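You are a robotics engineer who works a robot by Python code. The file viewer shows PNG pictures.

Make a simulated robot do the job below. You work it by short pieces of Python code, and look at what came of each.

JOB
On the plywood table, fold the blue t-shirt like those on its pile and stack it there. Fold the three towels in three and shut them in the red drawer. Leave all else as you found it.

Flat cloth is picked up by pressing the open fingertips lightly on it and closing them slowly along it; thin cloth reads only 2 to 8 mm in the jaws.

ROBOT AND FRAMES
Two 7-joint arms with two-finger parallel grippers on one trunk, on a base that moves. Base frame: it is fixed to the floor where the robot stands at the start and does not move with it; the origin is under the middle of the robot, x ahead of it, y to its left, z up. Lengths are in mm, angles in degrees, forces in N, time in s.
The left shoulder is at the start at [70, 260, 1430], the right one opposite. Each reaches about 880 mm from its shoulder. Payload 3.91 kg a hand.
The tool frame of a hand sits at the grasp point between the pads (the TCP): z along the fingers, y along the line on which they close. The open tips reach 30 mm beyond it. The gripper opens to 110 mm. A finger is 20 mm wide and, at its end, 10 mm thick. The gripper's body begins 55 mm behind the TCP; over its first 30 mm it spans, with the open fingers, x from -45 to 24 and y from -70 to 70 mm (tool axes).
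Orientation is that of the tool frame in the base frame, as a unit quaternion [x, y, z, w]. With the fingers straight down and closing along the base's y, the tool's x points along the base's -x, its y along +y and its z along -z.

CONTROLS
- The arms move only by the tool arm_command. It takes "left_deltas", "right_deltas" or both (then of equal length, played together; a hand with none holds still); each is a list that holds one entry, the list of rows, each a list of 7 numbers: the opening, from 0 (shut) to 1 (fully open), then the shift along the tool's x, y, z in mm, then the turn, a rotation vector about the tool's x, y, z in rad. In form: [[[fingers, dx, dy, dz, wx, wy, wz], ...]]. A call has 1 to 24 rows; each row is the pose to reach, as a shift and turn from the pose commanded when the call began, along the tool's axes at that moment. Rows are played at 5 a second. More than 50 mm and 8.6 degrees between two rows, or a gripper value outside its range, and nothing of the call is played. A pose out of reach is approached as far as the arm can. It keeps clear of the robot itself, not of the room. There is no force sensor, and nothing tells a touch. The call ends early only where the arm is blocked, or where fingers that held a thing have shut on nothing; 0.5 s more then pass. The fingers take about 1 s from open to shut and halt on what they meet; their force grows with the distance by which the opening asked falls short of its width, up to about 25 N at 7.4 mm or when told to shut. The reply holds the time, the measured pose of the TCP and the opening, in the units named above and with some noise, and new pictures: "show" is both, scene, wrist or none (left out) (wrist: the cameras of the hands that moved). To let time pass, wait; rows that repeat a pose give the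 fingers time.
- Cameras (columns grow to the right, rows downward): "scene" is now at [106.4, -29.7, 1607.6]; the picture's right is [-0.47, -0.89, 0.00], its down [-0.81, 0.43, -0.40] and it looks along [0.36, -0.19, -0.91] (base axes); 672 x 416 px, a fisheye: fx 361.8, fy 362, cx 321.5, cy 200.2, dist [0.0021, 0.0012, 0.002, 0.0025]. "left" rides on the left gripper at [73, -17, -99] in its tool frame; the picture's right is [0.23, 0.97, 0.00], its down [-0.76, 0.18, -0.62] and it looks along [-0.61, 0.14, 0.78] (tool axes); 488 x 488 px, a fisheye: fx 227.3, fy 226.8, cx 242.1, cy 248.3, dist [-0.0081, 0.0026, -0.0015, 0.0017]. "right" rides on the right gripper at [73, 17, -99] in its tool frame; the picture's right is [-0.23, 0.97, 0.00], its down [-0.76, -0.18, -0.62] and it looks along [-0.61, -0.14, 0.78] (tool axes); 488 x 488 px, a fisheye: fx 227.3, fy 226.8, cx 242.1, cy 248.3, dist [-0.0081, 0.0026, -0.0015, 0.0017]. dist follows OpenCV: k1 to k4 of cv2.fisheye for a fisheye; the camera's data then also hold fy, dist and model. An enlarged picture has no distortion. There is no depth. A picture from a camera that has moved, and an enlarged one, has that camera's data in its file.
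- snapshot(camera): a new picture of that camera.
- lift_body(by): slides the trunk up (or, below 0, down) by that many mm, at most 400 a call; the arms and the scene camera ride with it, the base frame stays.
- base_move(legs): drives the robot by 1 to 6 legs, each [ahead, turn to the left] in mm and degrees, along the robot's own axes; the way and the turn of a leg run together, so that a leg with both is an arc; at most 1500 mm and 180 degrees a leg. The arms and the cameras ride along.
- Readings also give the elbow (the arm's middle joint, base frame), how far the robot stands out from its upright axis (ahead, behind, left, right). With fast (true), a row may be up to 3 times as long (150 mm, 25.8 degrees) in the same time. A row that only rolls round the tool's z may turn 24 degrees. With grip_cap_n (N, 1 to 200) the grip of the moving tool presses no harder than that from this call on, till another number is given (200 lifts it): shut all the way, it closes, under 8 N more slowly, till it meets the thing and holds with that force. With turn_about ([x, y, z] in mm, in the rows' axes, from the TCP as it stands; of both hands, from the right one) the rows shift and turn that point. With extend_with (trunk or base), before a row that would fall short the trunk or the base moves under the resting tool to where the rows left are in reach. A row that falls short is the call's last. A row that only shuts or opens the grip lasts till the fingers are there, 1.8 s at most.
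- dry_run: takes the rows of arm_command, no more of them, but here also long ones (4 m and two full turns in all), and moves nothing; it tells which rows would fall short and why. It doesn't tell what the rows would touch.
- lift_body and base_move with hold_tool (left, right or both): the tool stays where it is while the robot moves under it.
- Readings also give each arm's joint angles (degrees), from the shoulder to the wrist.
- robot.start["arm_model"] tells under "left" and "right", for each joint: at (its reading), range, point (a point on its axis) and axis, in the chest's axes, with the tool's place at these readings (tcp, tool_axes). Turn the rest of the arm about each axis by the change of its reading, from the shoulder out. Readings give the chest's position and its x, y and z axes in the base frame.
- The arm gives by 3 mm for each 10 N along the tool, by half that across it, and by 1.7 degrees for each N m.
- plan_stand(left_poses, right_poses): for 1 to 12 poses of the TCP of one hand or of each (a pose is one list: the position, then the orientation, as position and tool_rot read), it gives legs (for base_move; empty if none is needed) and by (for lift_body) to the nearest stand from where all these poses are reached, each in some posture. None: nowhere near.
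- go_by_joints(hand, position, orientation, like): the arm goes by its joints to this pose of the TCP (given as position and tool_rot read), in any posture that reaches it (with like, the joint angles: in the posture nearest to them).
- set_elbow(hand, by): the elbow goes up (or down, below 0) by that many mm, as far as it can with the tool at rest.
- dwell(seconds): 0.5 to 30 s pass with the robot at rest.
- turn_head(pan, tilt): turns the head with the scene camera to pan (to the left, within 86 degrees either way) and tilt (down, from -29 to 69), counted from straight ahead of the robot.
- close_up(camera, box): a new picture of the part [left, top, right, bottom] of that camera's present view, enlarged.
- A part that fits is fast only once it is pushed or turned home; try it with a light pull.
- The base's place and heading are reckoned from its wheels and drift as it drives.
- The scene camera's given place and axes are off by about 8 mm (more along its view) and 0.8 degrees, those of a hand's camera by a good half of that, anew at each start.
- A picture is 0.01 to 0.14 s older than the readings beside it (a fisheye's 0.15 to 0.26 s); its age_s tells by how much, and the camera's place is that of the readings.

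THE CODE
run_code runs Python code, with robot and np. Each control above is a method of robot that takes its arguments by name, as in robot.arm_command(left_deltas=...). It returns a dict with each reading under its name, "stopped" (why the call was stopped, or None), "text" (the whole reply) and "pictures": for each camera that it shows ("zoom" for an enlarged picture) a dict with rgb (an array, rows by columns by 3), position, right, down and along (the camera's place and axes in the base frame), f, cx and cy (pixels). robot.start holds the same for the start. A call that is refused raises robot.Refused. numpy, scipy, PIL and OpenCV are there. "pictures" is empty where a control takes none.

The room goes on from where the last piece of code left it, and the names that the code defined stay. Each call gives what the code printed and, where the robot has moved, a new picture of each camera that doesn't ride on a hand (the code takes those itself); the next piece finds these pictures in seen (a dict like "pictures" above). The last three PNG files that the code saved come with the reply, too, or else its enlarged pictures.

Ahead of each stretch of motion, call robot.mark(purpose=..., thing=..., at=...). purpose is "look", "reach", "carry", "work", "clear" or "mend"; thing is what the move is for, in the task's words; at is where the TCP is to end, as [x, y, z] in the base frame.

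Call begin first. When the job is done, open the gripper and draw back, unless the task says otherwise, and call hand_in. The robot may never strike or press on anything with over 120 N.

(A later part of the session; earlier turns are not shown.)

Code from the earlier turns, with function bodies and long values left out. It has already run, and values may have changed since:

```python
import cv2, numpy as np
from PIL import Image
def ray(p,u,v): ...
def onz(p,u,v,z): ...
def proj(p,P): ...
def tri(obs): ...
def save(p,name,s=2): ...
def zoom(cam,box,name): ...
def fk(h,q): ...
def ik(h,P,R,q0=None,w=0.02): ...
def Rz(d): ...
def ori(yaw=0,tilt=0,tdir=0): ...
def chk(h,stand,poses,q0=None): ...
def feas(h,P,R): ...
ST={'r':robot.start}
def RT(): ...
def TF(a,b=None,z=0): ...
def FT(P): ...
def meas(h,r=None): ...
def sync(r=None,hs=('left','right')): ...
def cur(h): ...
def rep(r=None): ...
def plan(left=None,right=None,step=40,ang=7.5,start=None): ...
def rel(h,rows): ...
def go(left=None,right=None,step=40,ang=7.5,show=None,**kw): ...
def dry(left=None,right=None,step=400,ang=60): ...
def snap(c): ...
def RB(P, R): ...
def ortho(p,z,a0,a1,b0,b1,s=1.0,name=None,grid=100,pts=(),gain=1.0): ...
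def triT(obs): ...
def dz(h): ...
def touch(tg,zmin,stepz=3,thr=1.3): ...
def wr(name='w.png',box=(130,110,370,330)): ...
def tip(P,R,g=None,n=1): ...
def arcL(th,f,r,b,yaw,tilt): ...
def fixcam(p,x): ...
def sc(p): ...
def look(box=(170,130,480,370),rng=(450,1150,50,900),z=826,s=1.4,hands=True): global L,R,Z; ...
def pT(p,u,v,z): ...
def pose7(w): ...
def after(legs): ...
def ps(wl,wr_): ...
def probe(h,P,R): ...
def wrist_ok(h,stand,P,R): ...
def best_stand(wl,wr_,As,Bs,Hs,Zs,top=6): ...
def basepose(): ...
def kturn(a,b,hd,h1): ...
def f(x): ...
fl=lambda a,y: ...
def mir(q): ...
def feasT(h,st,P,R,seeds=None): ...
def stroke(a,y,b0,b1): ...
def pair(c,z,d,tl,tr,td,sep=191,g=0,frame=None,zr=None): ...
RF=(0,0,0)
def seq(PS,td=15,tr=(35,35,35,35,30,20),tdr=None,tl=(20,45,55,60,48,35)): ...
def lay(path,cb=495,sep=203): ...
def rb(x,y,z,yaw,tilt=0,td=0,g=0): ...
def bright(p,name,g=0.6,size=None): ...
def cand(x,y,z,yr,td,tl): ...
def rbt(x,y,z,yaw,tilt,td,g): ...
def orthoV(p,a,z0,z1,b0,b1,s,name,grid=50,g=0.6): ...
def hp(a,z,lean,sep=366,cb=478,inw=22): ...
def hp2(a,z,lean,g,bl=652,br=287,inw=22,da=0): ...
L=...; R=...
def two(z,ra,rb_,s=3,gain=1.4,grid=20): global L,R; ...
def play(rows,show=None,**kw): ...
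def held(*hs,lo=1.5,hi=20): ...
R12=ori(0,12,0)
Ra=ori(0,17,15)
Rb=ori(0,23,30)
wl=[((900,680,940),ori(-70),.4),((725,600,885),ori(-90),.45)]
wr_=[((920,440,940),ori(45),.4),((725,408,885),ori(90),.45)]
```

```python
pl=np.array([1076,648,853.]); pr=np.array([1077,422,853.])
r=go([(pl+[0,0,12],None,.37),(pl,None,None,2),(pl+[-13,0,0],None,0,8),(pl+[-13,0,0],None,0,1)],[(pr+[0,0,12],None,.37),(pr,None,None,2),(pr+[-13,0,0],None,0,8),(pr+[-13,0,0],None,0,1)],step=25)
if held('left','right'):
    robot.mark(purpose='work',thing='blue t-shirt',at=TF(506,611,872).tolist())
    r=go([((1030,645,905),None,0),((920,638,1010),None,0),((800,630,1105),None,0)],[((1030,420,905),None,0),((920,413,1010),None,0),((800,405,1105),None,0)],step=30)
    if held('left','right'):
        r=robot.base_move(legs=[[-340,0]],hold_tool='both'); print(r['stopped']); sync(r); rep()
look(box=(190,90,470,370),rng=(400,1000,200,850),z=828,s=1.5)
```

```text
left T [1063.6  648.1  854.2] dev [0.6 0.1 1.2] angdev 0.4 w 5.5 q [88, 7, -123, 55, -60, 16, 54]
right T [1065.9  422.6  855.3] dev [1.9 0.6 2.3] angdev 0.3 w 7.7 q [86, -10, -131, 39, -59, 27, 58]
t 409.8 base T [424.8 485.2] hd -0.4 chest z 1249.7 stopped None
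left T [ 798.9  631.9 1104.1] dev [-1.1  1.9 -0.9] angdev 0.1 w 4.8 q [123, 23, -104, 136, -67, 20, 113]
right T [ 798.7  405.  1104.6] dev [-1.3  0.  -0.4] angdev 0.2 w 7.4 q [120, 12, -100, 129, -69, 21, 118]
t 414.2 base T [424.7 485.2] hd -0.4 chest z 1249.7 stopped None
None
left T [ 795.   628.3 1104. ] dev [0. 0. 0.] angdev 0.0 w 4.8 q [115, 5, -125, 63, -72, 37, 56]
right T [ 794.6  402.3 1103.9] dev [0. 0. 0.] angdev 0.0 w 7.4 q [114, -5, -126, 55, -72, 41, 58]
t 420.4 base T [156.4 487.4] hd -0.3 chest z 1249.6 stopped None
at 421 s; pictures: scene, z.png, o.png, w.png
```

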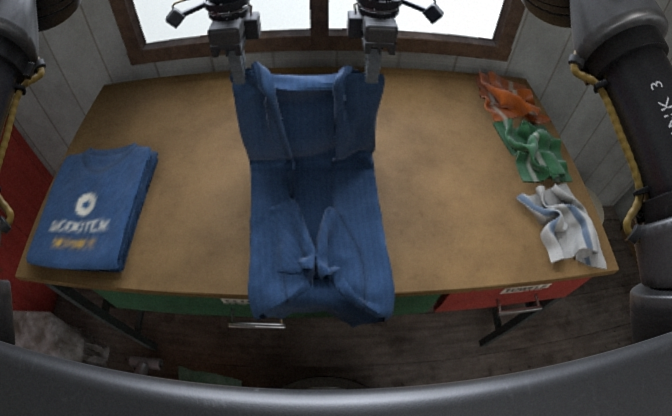

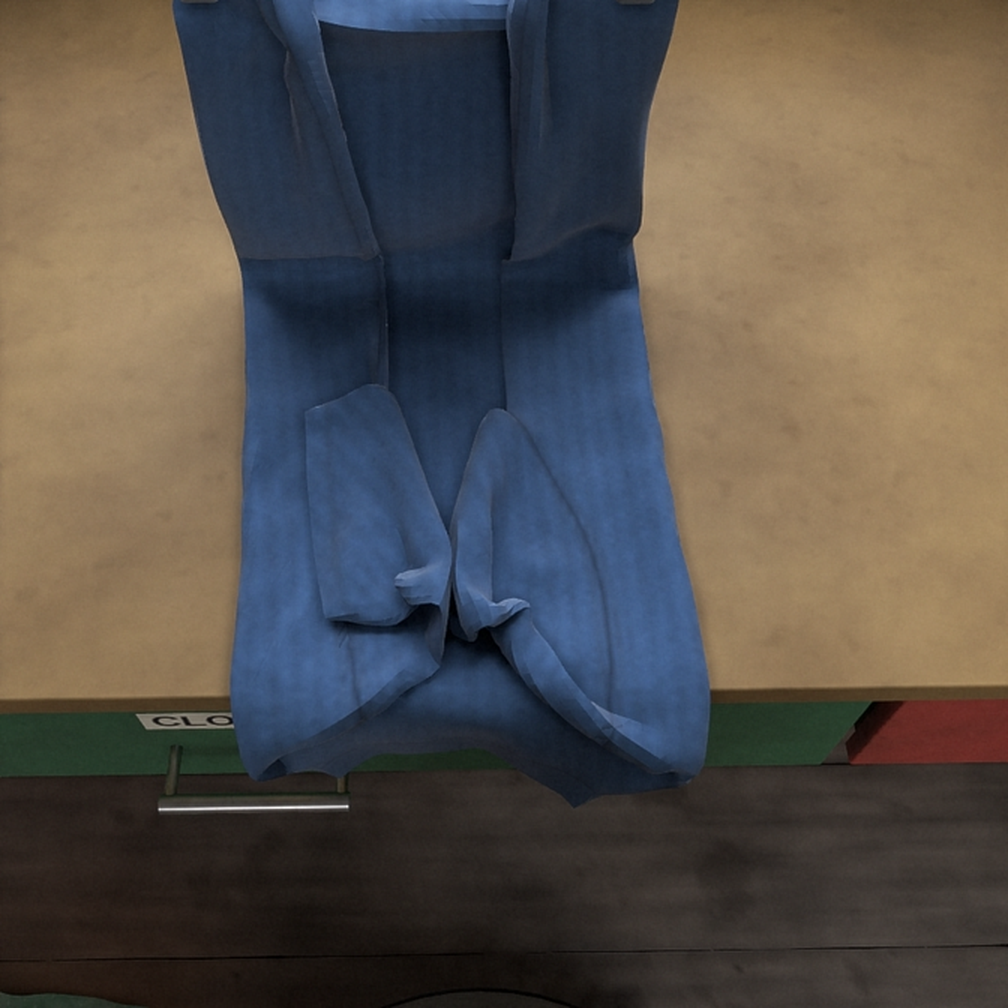

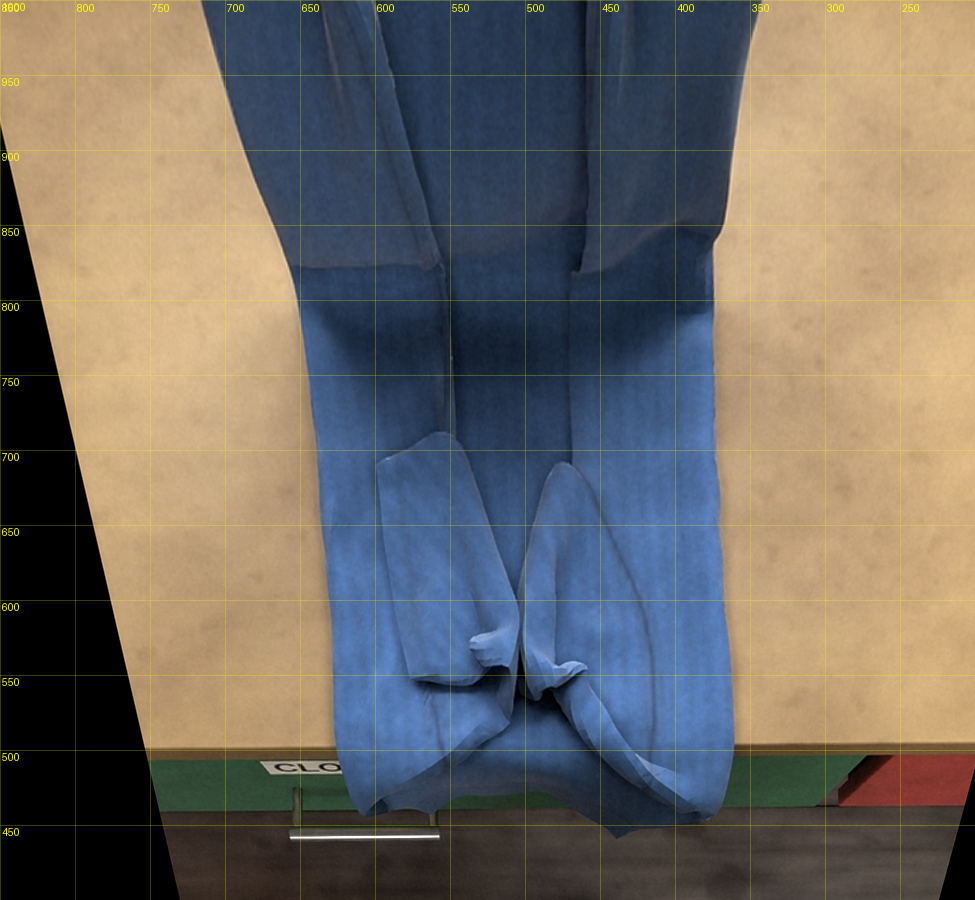

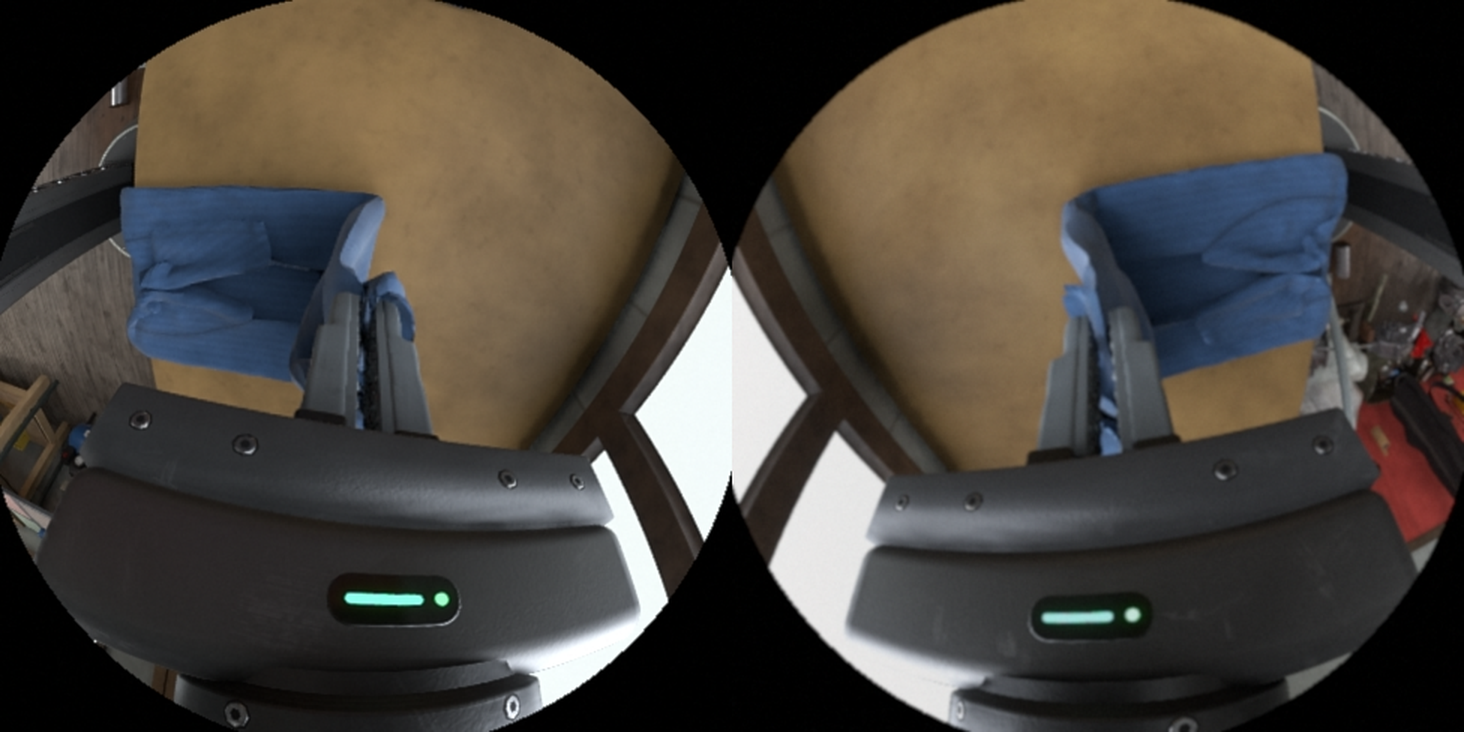

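```python
r=go([((740,624,1085),None,0),((600,614,965),None,0),((520,608,895),None,0),((492,606,873),None,0)],[((740,398,1085),None,0),((600,388,965),None,0),((520,382,895),None,0),((490,380,873),None,0)],step=28)
look(box=(190,130,450,390),rng=(400,900,250,750),z=836,s=2)
```

```text
left T [492.7 606.5 873.4] dev [0.7 0.5 0.4] angdev 0.1 w 5.0 q [90, 11, -120, 130, -66, -18, 115]
right T [491.3 379.8 872.6] dev [ 1.3 -0.2 -0.4] angdev 0.2 w 7.4 q [90, 8, -119, 128, -66, -18, 116]
t 425.0 base T [156.5 487.5] hd -0.3 chest z 1250.8 stopped None
at 426 s; pictures: scene, z.png, o.png, w.png
```

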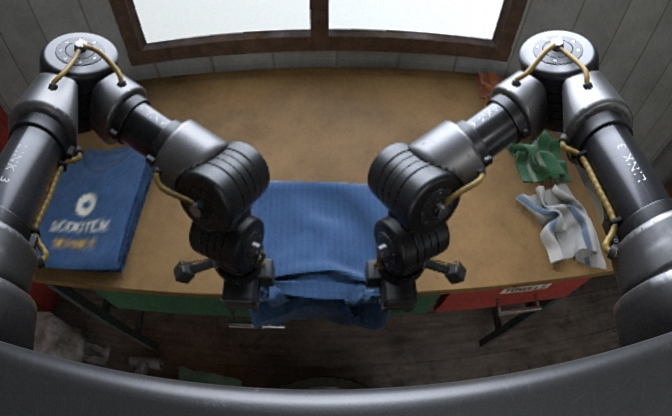

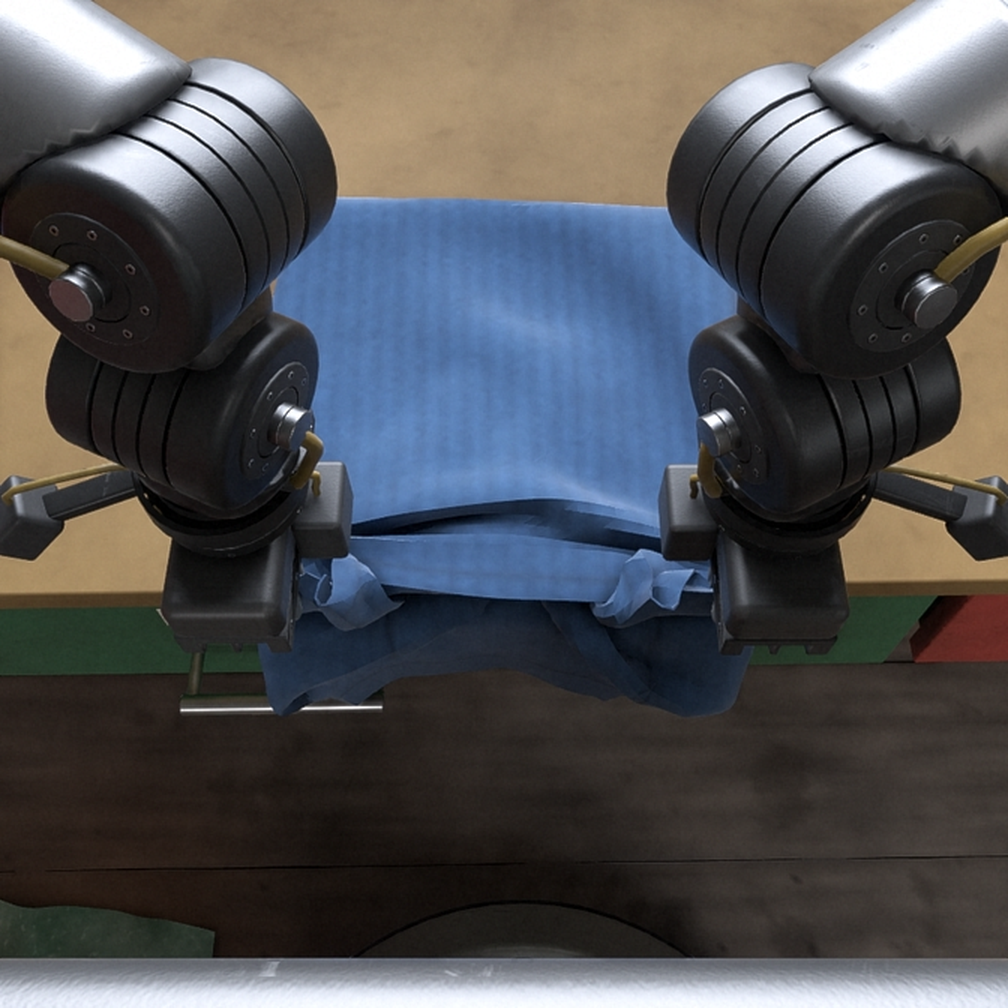

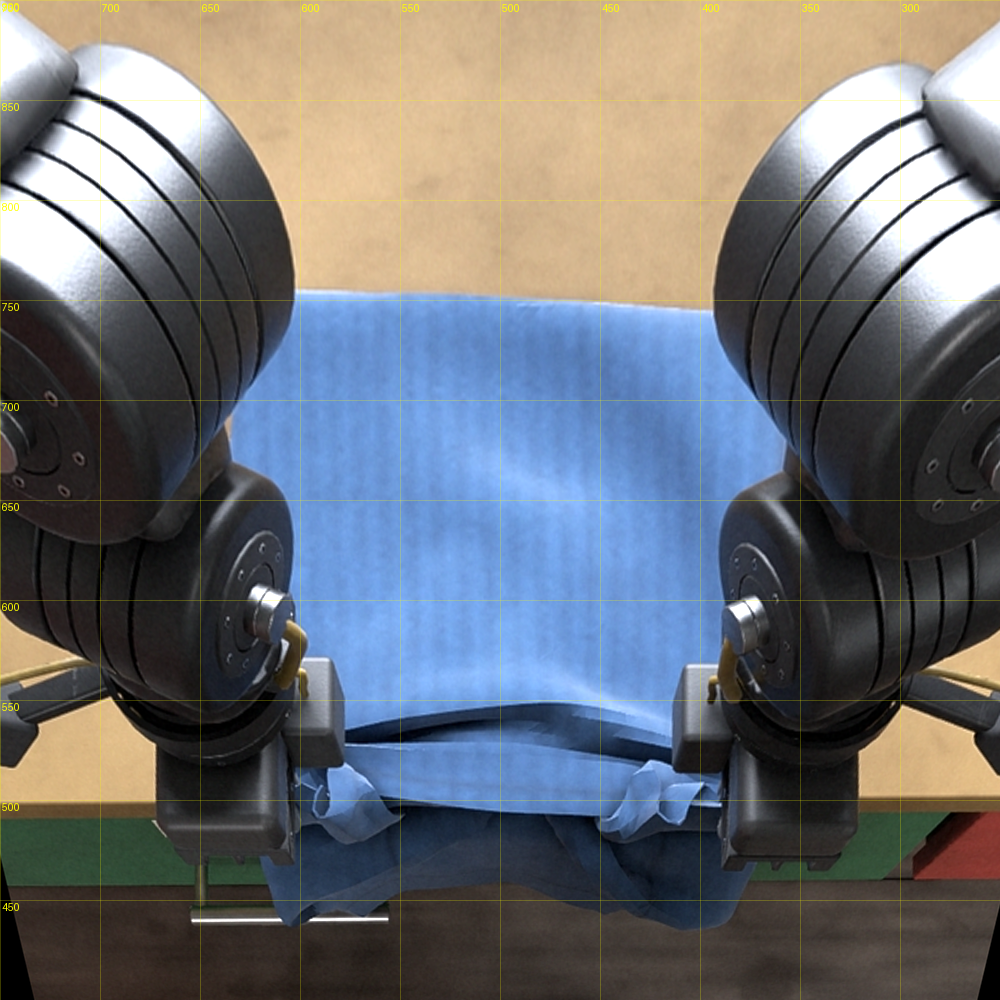

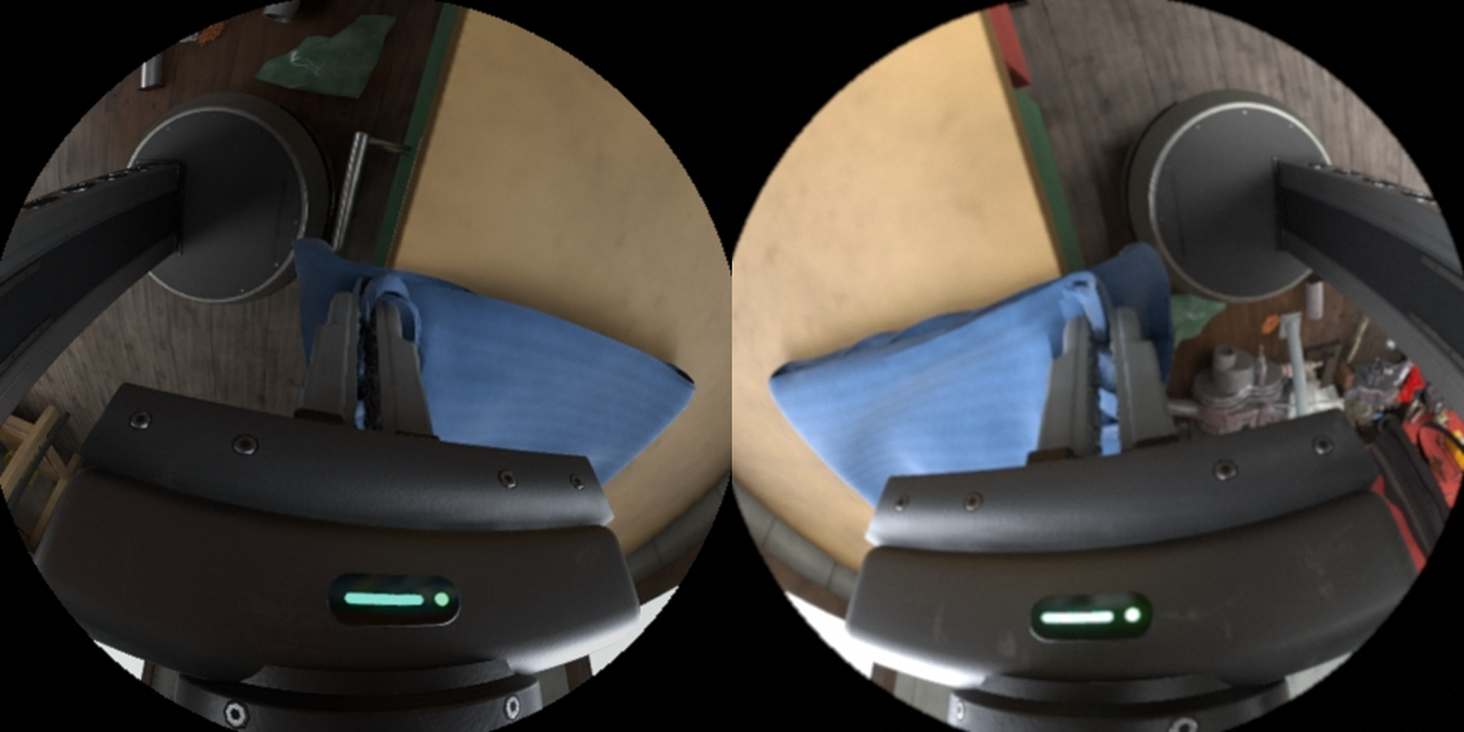

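```python
wl=[((488,606,871),None,0),((474,606,869),None,.24,3),((436,606,864),None,.24,3),((425,625,900),None,.4)]
wr_=[((486,380,871),None,0),((472,380,869),None,.24,3),((434,380,864),None,.24,3),((425,361,900),None,.4)]
r=go(wl,wr_,step=25)
robot.mark(purpose='clear',thing='blue t-shirt',at=TF(420,720,920).tolist())
if ST['ok']: r=go([((440,740,920),None,.6)],[((440,246,920),None,.6)],step=35)
look(box=(210,150,440,380),rng=(400,900,250,750),z=836,s=2)
```

```text
left T [426.6 625.3 899.1] dev [ 1.6  0.3 -0.9] angdev 0.3 w 44.2 q [109, -10, -147, 144, -32, -28, 128]
right T [426.4 360.8 899.5] dev [ 1.4 -0.2 -0.5] angdev 0.4 w 43.4 q [93, 2, -120, 144, -69, -22, 137]
t 429.1 base T [156.5 487.5] hd -0.3 chest z 1249.3 stopped None
!!! DRY left hand would fall short: row 1, 2, 3, 4 (row 1: joint 3, 4 at its end (1 is at the shoulder); short by 29.0 mm and 0.0 degrees; the last pose is in reach with the trunk moved by 50.0 mm; with extend_with the robot looks for a place from which the rows are in reach)
right hand would fall short: row 2, 3, 4 (row 2: joint 3, 4 at its end (1 is at the shoulder); short by 31.0 mm and 0.0 degrees; the last pose is in reach with the trunk moved by 50.0 mm; with extend_with the robot looks for a place from which the rows are in reach)
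left T [426.6 625.3 899.1] dev [ 1.6  0.3 -0.9] angdev 0.3 w 44.2 q [109, -10, -147, 144, -32, -28, 128]
right T [426.4 360.8 899.5] dev [ 1.4 -0.2 -0.5] angdev 0.4 w 43.4 q [93, 2, -120, 144, -69, -22, 137]
t 429.1 base T [156.5 487.5] hd -0.3 chest z 1249.3 stopped None
at 429 s; pictures: scene, z.png, o.png, w.png
```

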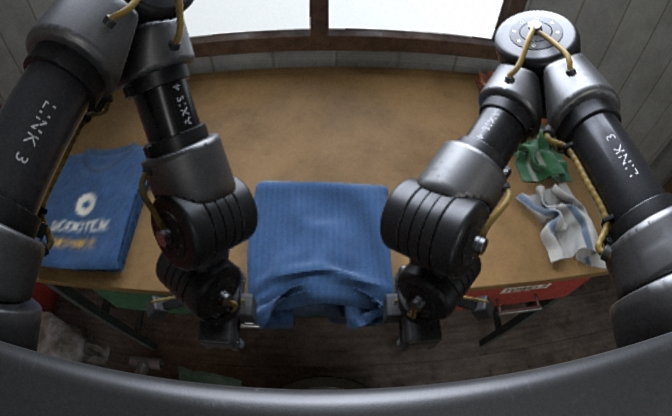

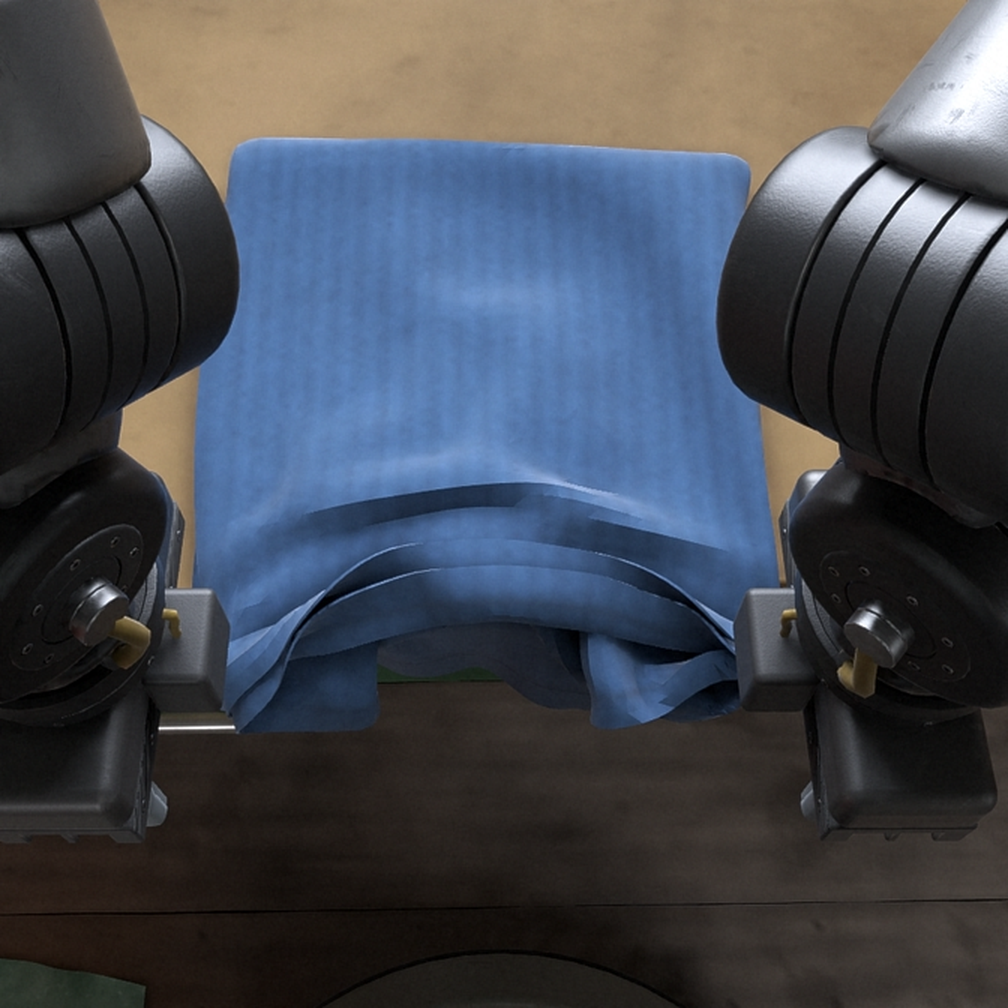

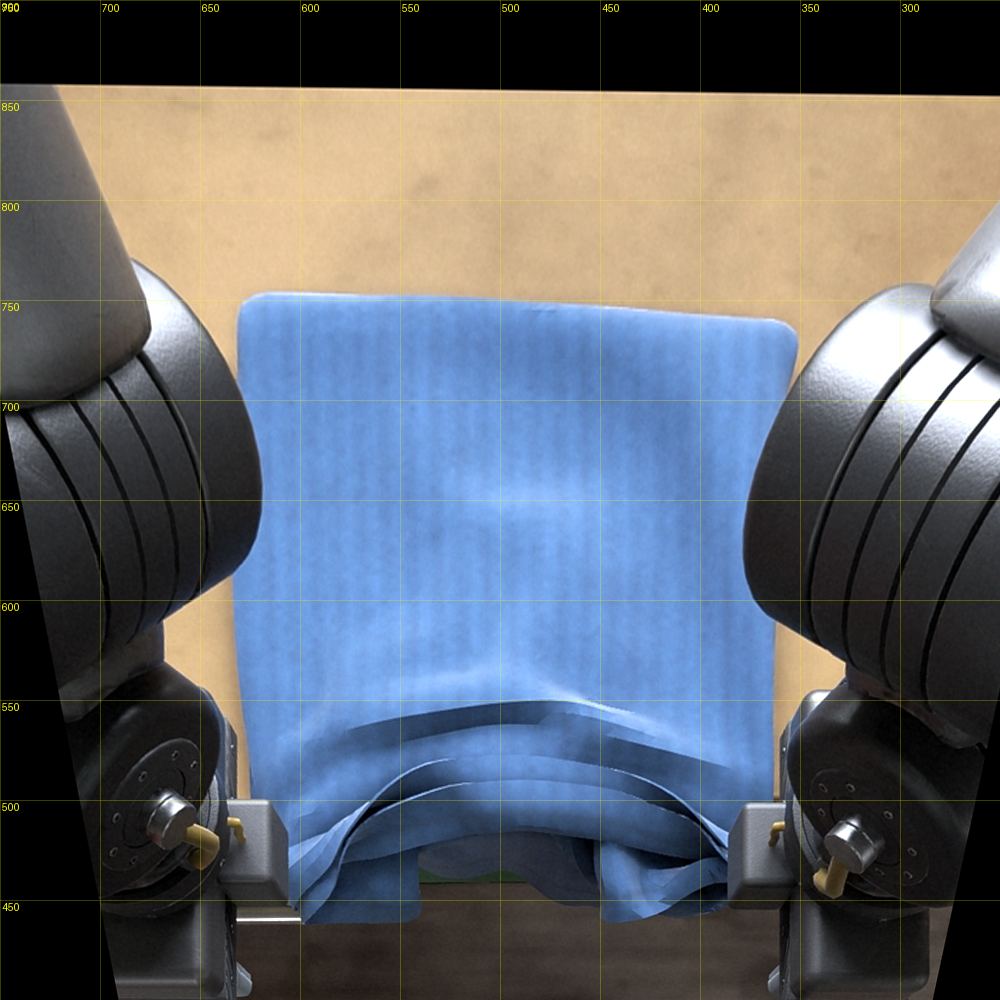

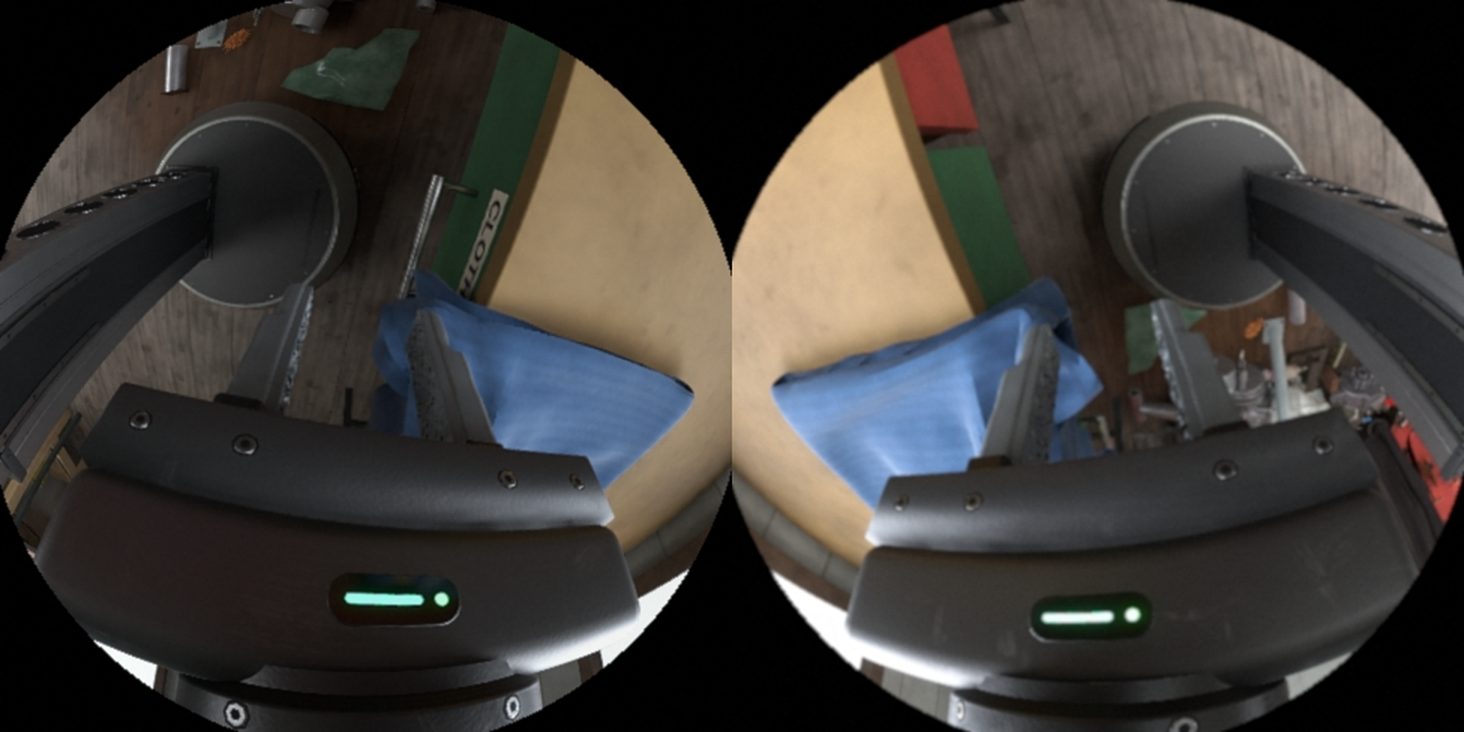

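```python
for x in (500,580,660,740):
  for t in (70,80,90):
    wl=[];wr_=[]
    for xx,z,tt in ((x-60,900,t*.5),(x-80,830,t),(x,830,t)):
        l,rr=pair((xx,5),z,90,tt,tt,0,sep=226,frame=RF); wl.append(l); wr_.append(rr)
    print(x,t,end=' '); 
    d=robot.dry_run(**{h+'_deltas':rel(h,rows) for h,rows in plan(wl,wr_,60,12).items()})['text']; print(d[:230].replace('\n',' | '))
```

```text
500 70 left hand would fall short: row 4, 5, 6, 7, 8 (row 4: joint 2, 3, 5 at its end (1 is at the shoulder); short by 14.0 mm and 6.0 degrees; another posture of the arm reaches the last pose; with extend_with the robot looks for a plac
500 80 left hand would fall short: row 5, 6, 7, 8, 9, 10 (row 5: joint 3 at its end (1 is at the shoulder); short by 23.0 mm and 10.0 degrees; another posture of the arm reaches the last pose; with extend_with the robot looks for a place
500 90 left hand would fall short: row 4, 5, 6, 7, 8, 9, 10 (row 4: joint 2, 3, 5, 7 at its end (1 is at the shoulder); short by 23.0 mm and 8.0 degrees; another posture of the arm reaches the last pose; with extend_with the robot looks 
580 70 left hand would fall short: row 6, 7, 8, 9 (row 6: joint 3, 5 at its end (1 is at the shoulder); short by 20.0 mm and 8.0 degrees; another posture of the arm reaches the last pose; with extend_with the robot looks for a place from
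580 80 left hand would fall short: row 6, 7, 8, 9, 10 (row 6: joint 3, 5 at its end (1 is at the shoulder); short by 21.0 mm and 9.0 degrees; another posture of the arm reaches the last pose; with extend_with the robot looks for a place 
580 90 left hand would fall short: row 5, 6, 7, 8, 9, 10 (row 5: joint 3, 5 at its end (1 is at the shoulder); short by 11.0 mm and 5.0 degrees; another posture of the arm reaches the last pose; with extend_with the robot looks for a pla
660 70 every row is in reach
660 80 left hand would fall short: row 12 (row 12: joint 3 at its end (1 is at the shoulder); short by 25.0 mm and 0.0 degrees; another posture of the arm reaches the last pose; with extend_with the robot looks for a place from which the
660 90 left hand would fall short: row 12 (row 12: joint 3 at its end (1 is at the shoulder); short by 21.0 mm and 0.0 degrees; another posture of the arm reaches the last pose; with extend_with the robot looks for a place from which the
740 70 every row is in reach
740 80 every row is in reach
740 90 every row is in reach
at 429 s; pictures: scene
```

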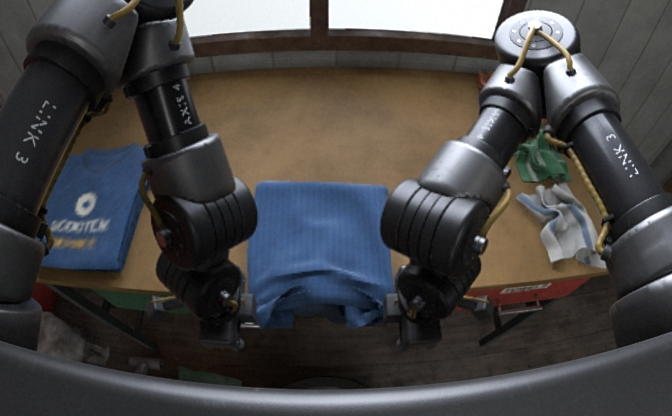

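```python
def hz(x,z,t,inw,sep=226,y=5):
    Rl=Rz(-inw)@ori(-90,t,0); Rr=Rz(inw)@ori(90,t,0)
    return RB(np.array([x,y+sep/2,z])-30*Rl[:,2],Rl)+(.8,),RB(np.array([x,y-sep/2,z])-30*Rr[:,2],Rr)+(.8,)
for dzt in (0,120):
 for inw in (0,25):
  out=[]
  for x in (540,600,660,700):
    W=[hz(x+20,900+dzt*.5,30,inw*.3),hz(x-70,830+dzt,85,inw),hz(x,830+dzt,85,inw)]
    d=robot.dry_run(**{h+'_deltas':rel(h,rows) for h,rows in plan([w[0] for w in W],[w[1] for w in W],60,12).items()})['text']
    out.append((x,'OK' if 'every row' in d else d[22:75]))
  print(dzt,inw,out)
ortho(L,0,-900,600,-300,1200,.6,'o1.png',grid=100,gain=2); ortho(R,0,-900,600,-300,1200,.6,'o2.png',grid=100,gain=2);
```

```text
0 0 [(540, 'hort: row 8, 9, 10, 11, 12 (row 8: joint 3, 5 at its '), (600, 'OK'), (660, 'hort: row 14 (row 14: joint 3 at its end (1 is at the'), (700, 'hort: row 13 (row 13: joint 3, 5 at its end (1 is at ')]
0 25 [(540, 'hort: row 8 (row 8: joint 3 at its end (1 is at the s'), (600, 'OK'), (660, 'OK'), (700, 'OK')]
120 0 [(540, 'hort: row 8, 9, 10, 11, 12 (row 8: the arm would meet'), (600, 'hort: row 9, 10, 11, 12, 13 (row 9: joint 3, 5 at its'), (660, 'OK'), (700, 'OK')]
120 25 [(540, 'hort: row 10, 11, 12 (row 10: joint 5, 6 at its end ('), (600, 'OK'), (660, 'OK'), (700, 'OK')]
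at 429 s; pictures: scene, o1.png, o2.png
```

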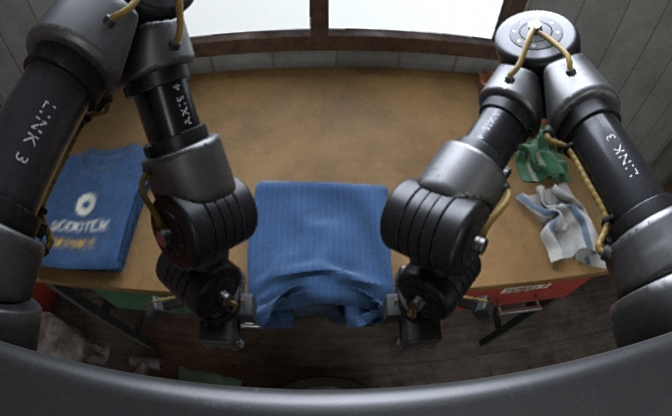

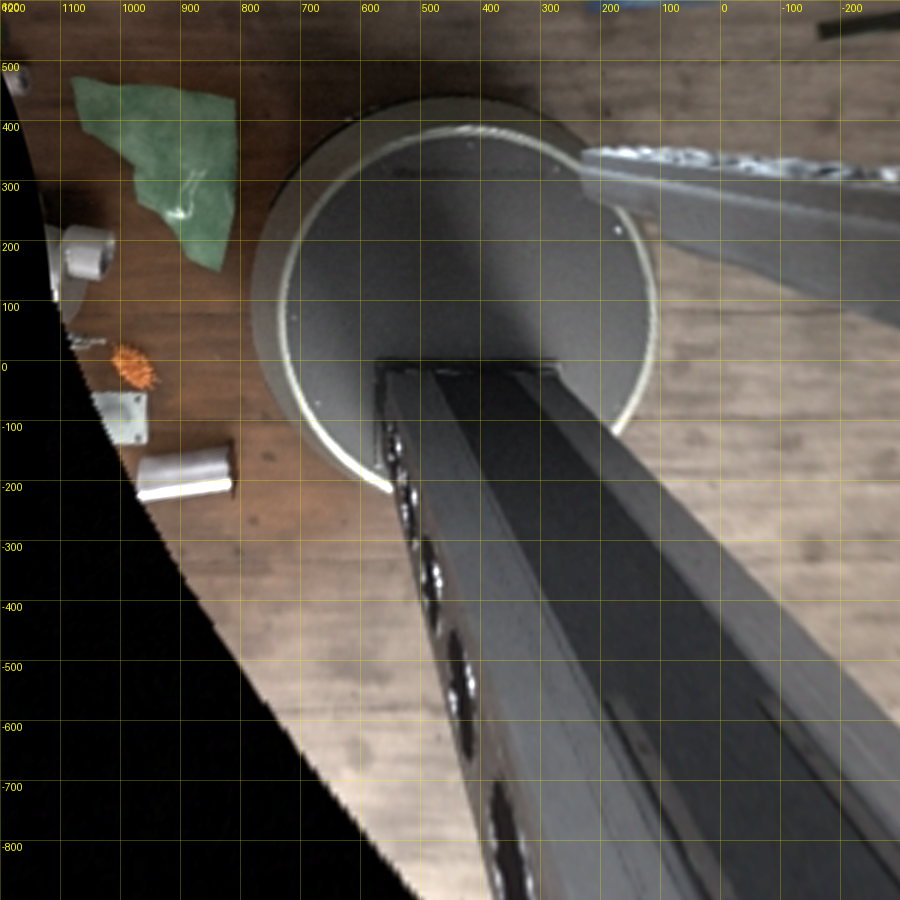

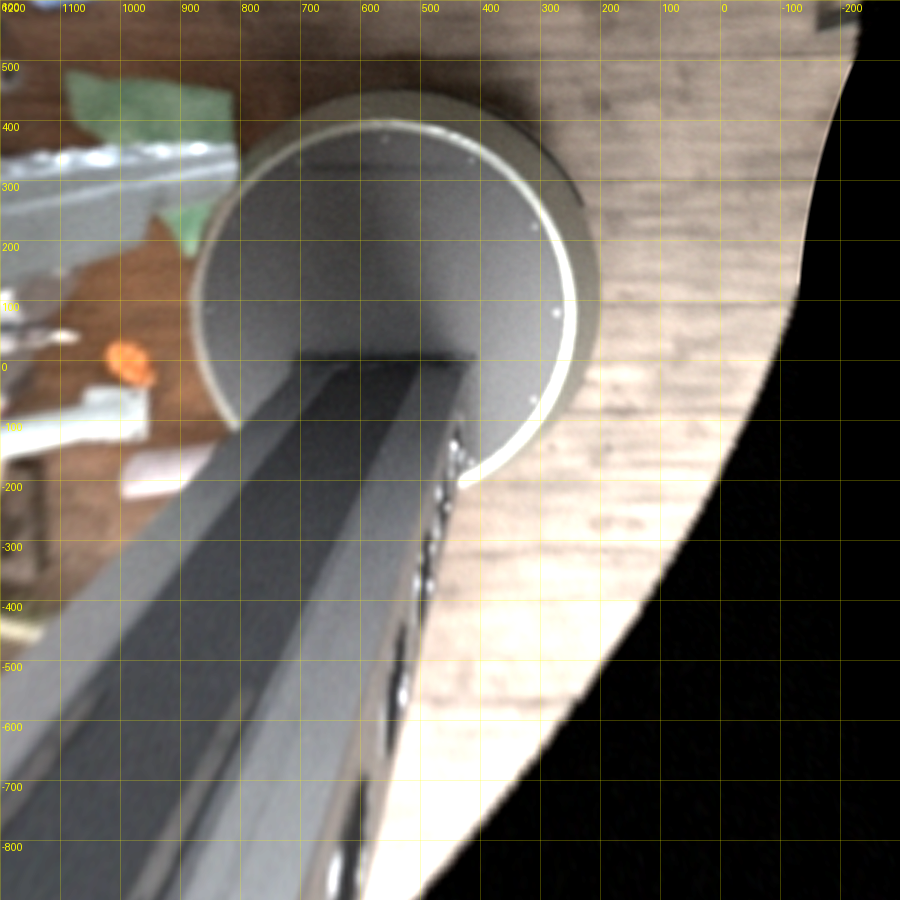

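```python
robot.mark(purpose='work',thing='blue t-shirt',at=TF(440,495,868).tolist())
r=robot.base_move(legs=[[-295,0]]); sync(r); rep()
look(box=(230,90,420,280),rng=(400,900,250,750),z=836,s=2)
```

```text
left T [159.5 627.4 899.2] dev [0. 0. 0.] angdev 0.0 w 44.2 q [109, -10, -147, 144, -32, -28, 128]
right T [158.9 363.  899.5] dev [0. 0. 0.] angdev 0.0 w 43.4 q [93, 2, -120, 144, -69, -22, 137]
t 435.4 base T [-114.8  485.7] hd -0.8 chest z 1249.3 stopped stopped in leg 1: the robot was blocked (the scanner: something stands in the base's way); the commanded pose is now the measured one
at 435 s; pictures: scene, z.png, o.png, w.png
```

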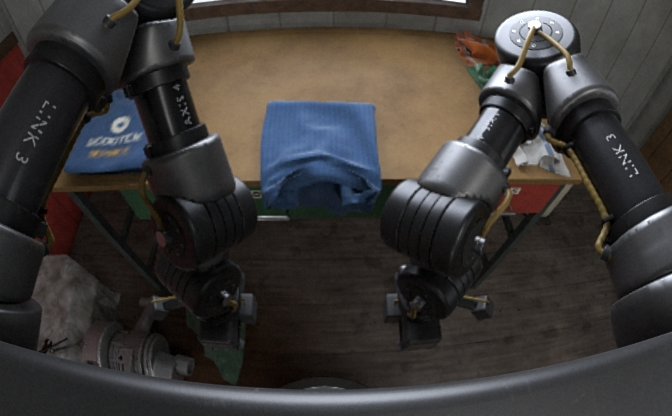

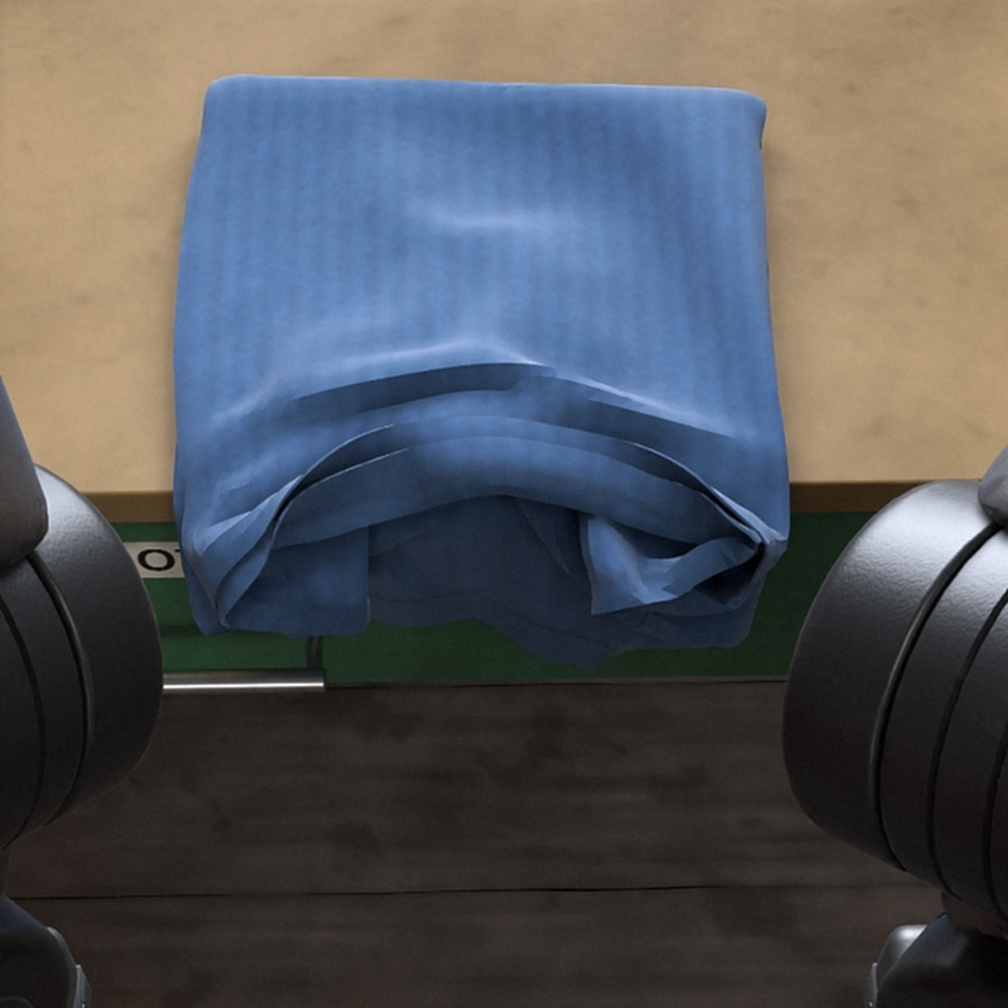

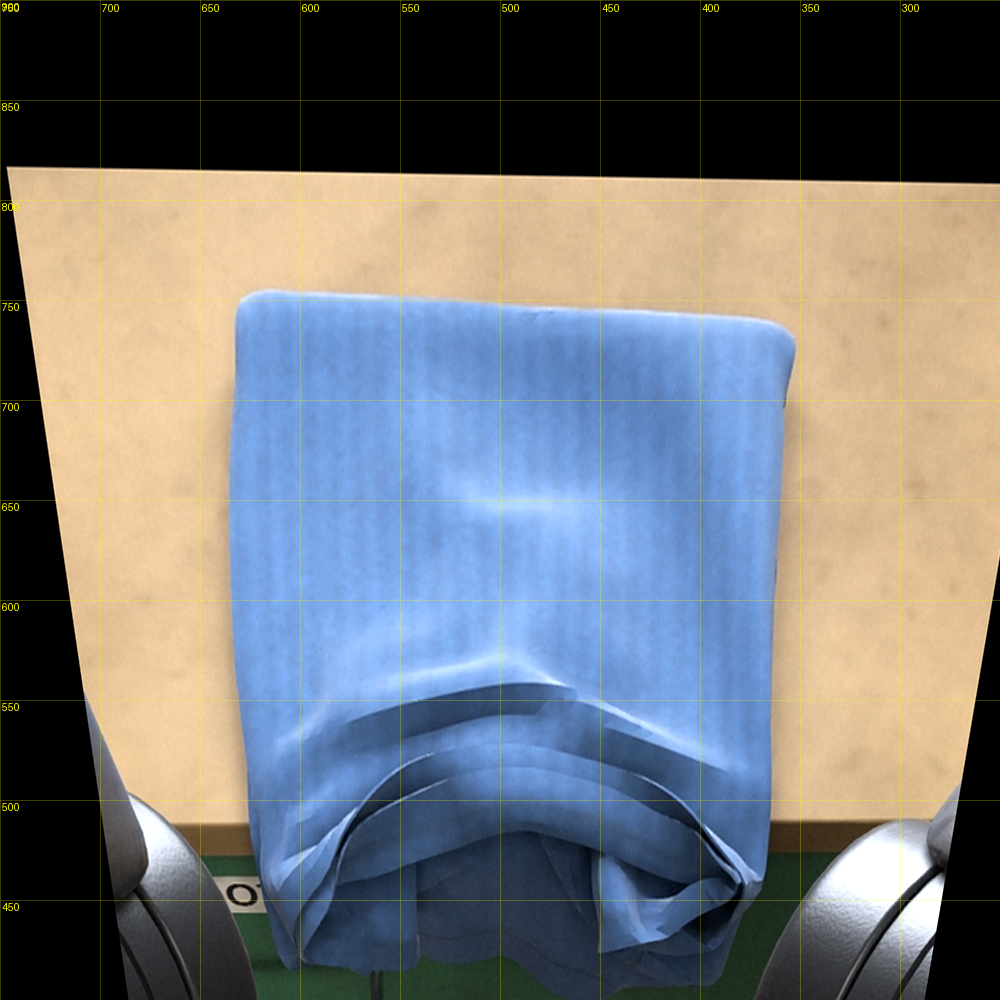

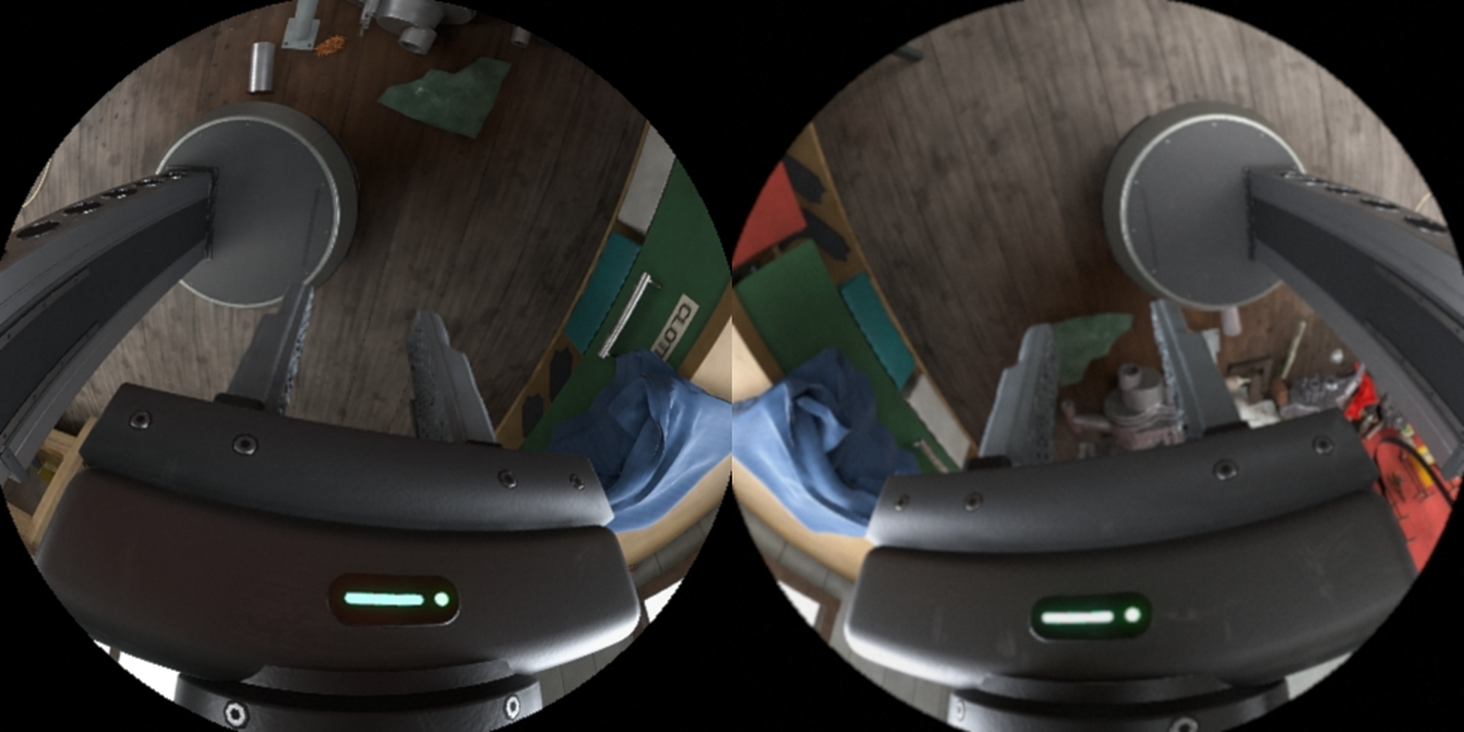

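```python
Zl=robot.close_up(camera='left',box=[355,220,475,340])['pictures']['zoom']; bright(Zl,'z1.png',0.65,976)
Zr=robot.close_up(camera='right',box=[15,220,135,340])['pictures']['zoom']; bright(Zr,'z2.png',0.65,976)
Zs=sc(robot.close_up(camera='scene',box=[255,120,390,255])['pictures']['zoom']); bright(Zs,'z3.png',0.6,1008)
```

```text
at 435 s; pictures: z1.png, z2.png, z3.png
```

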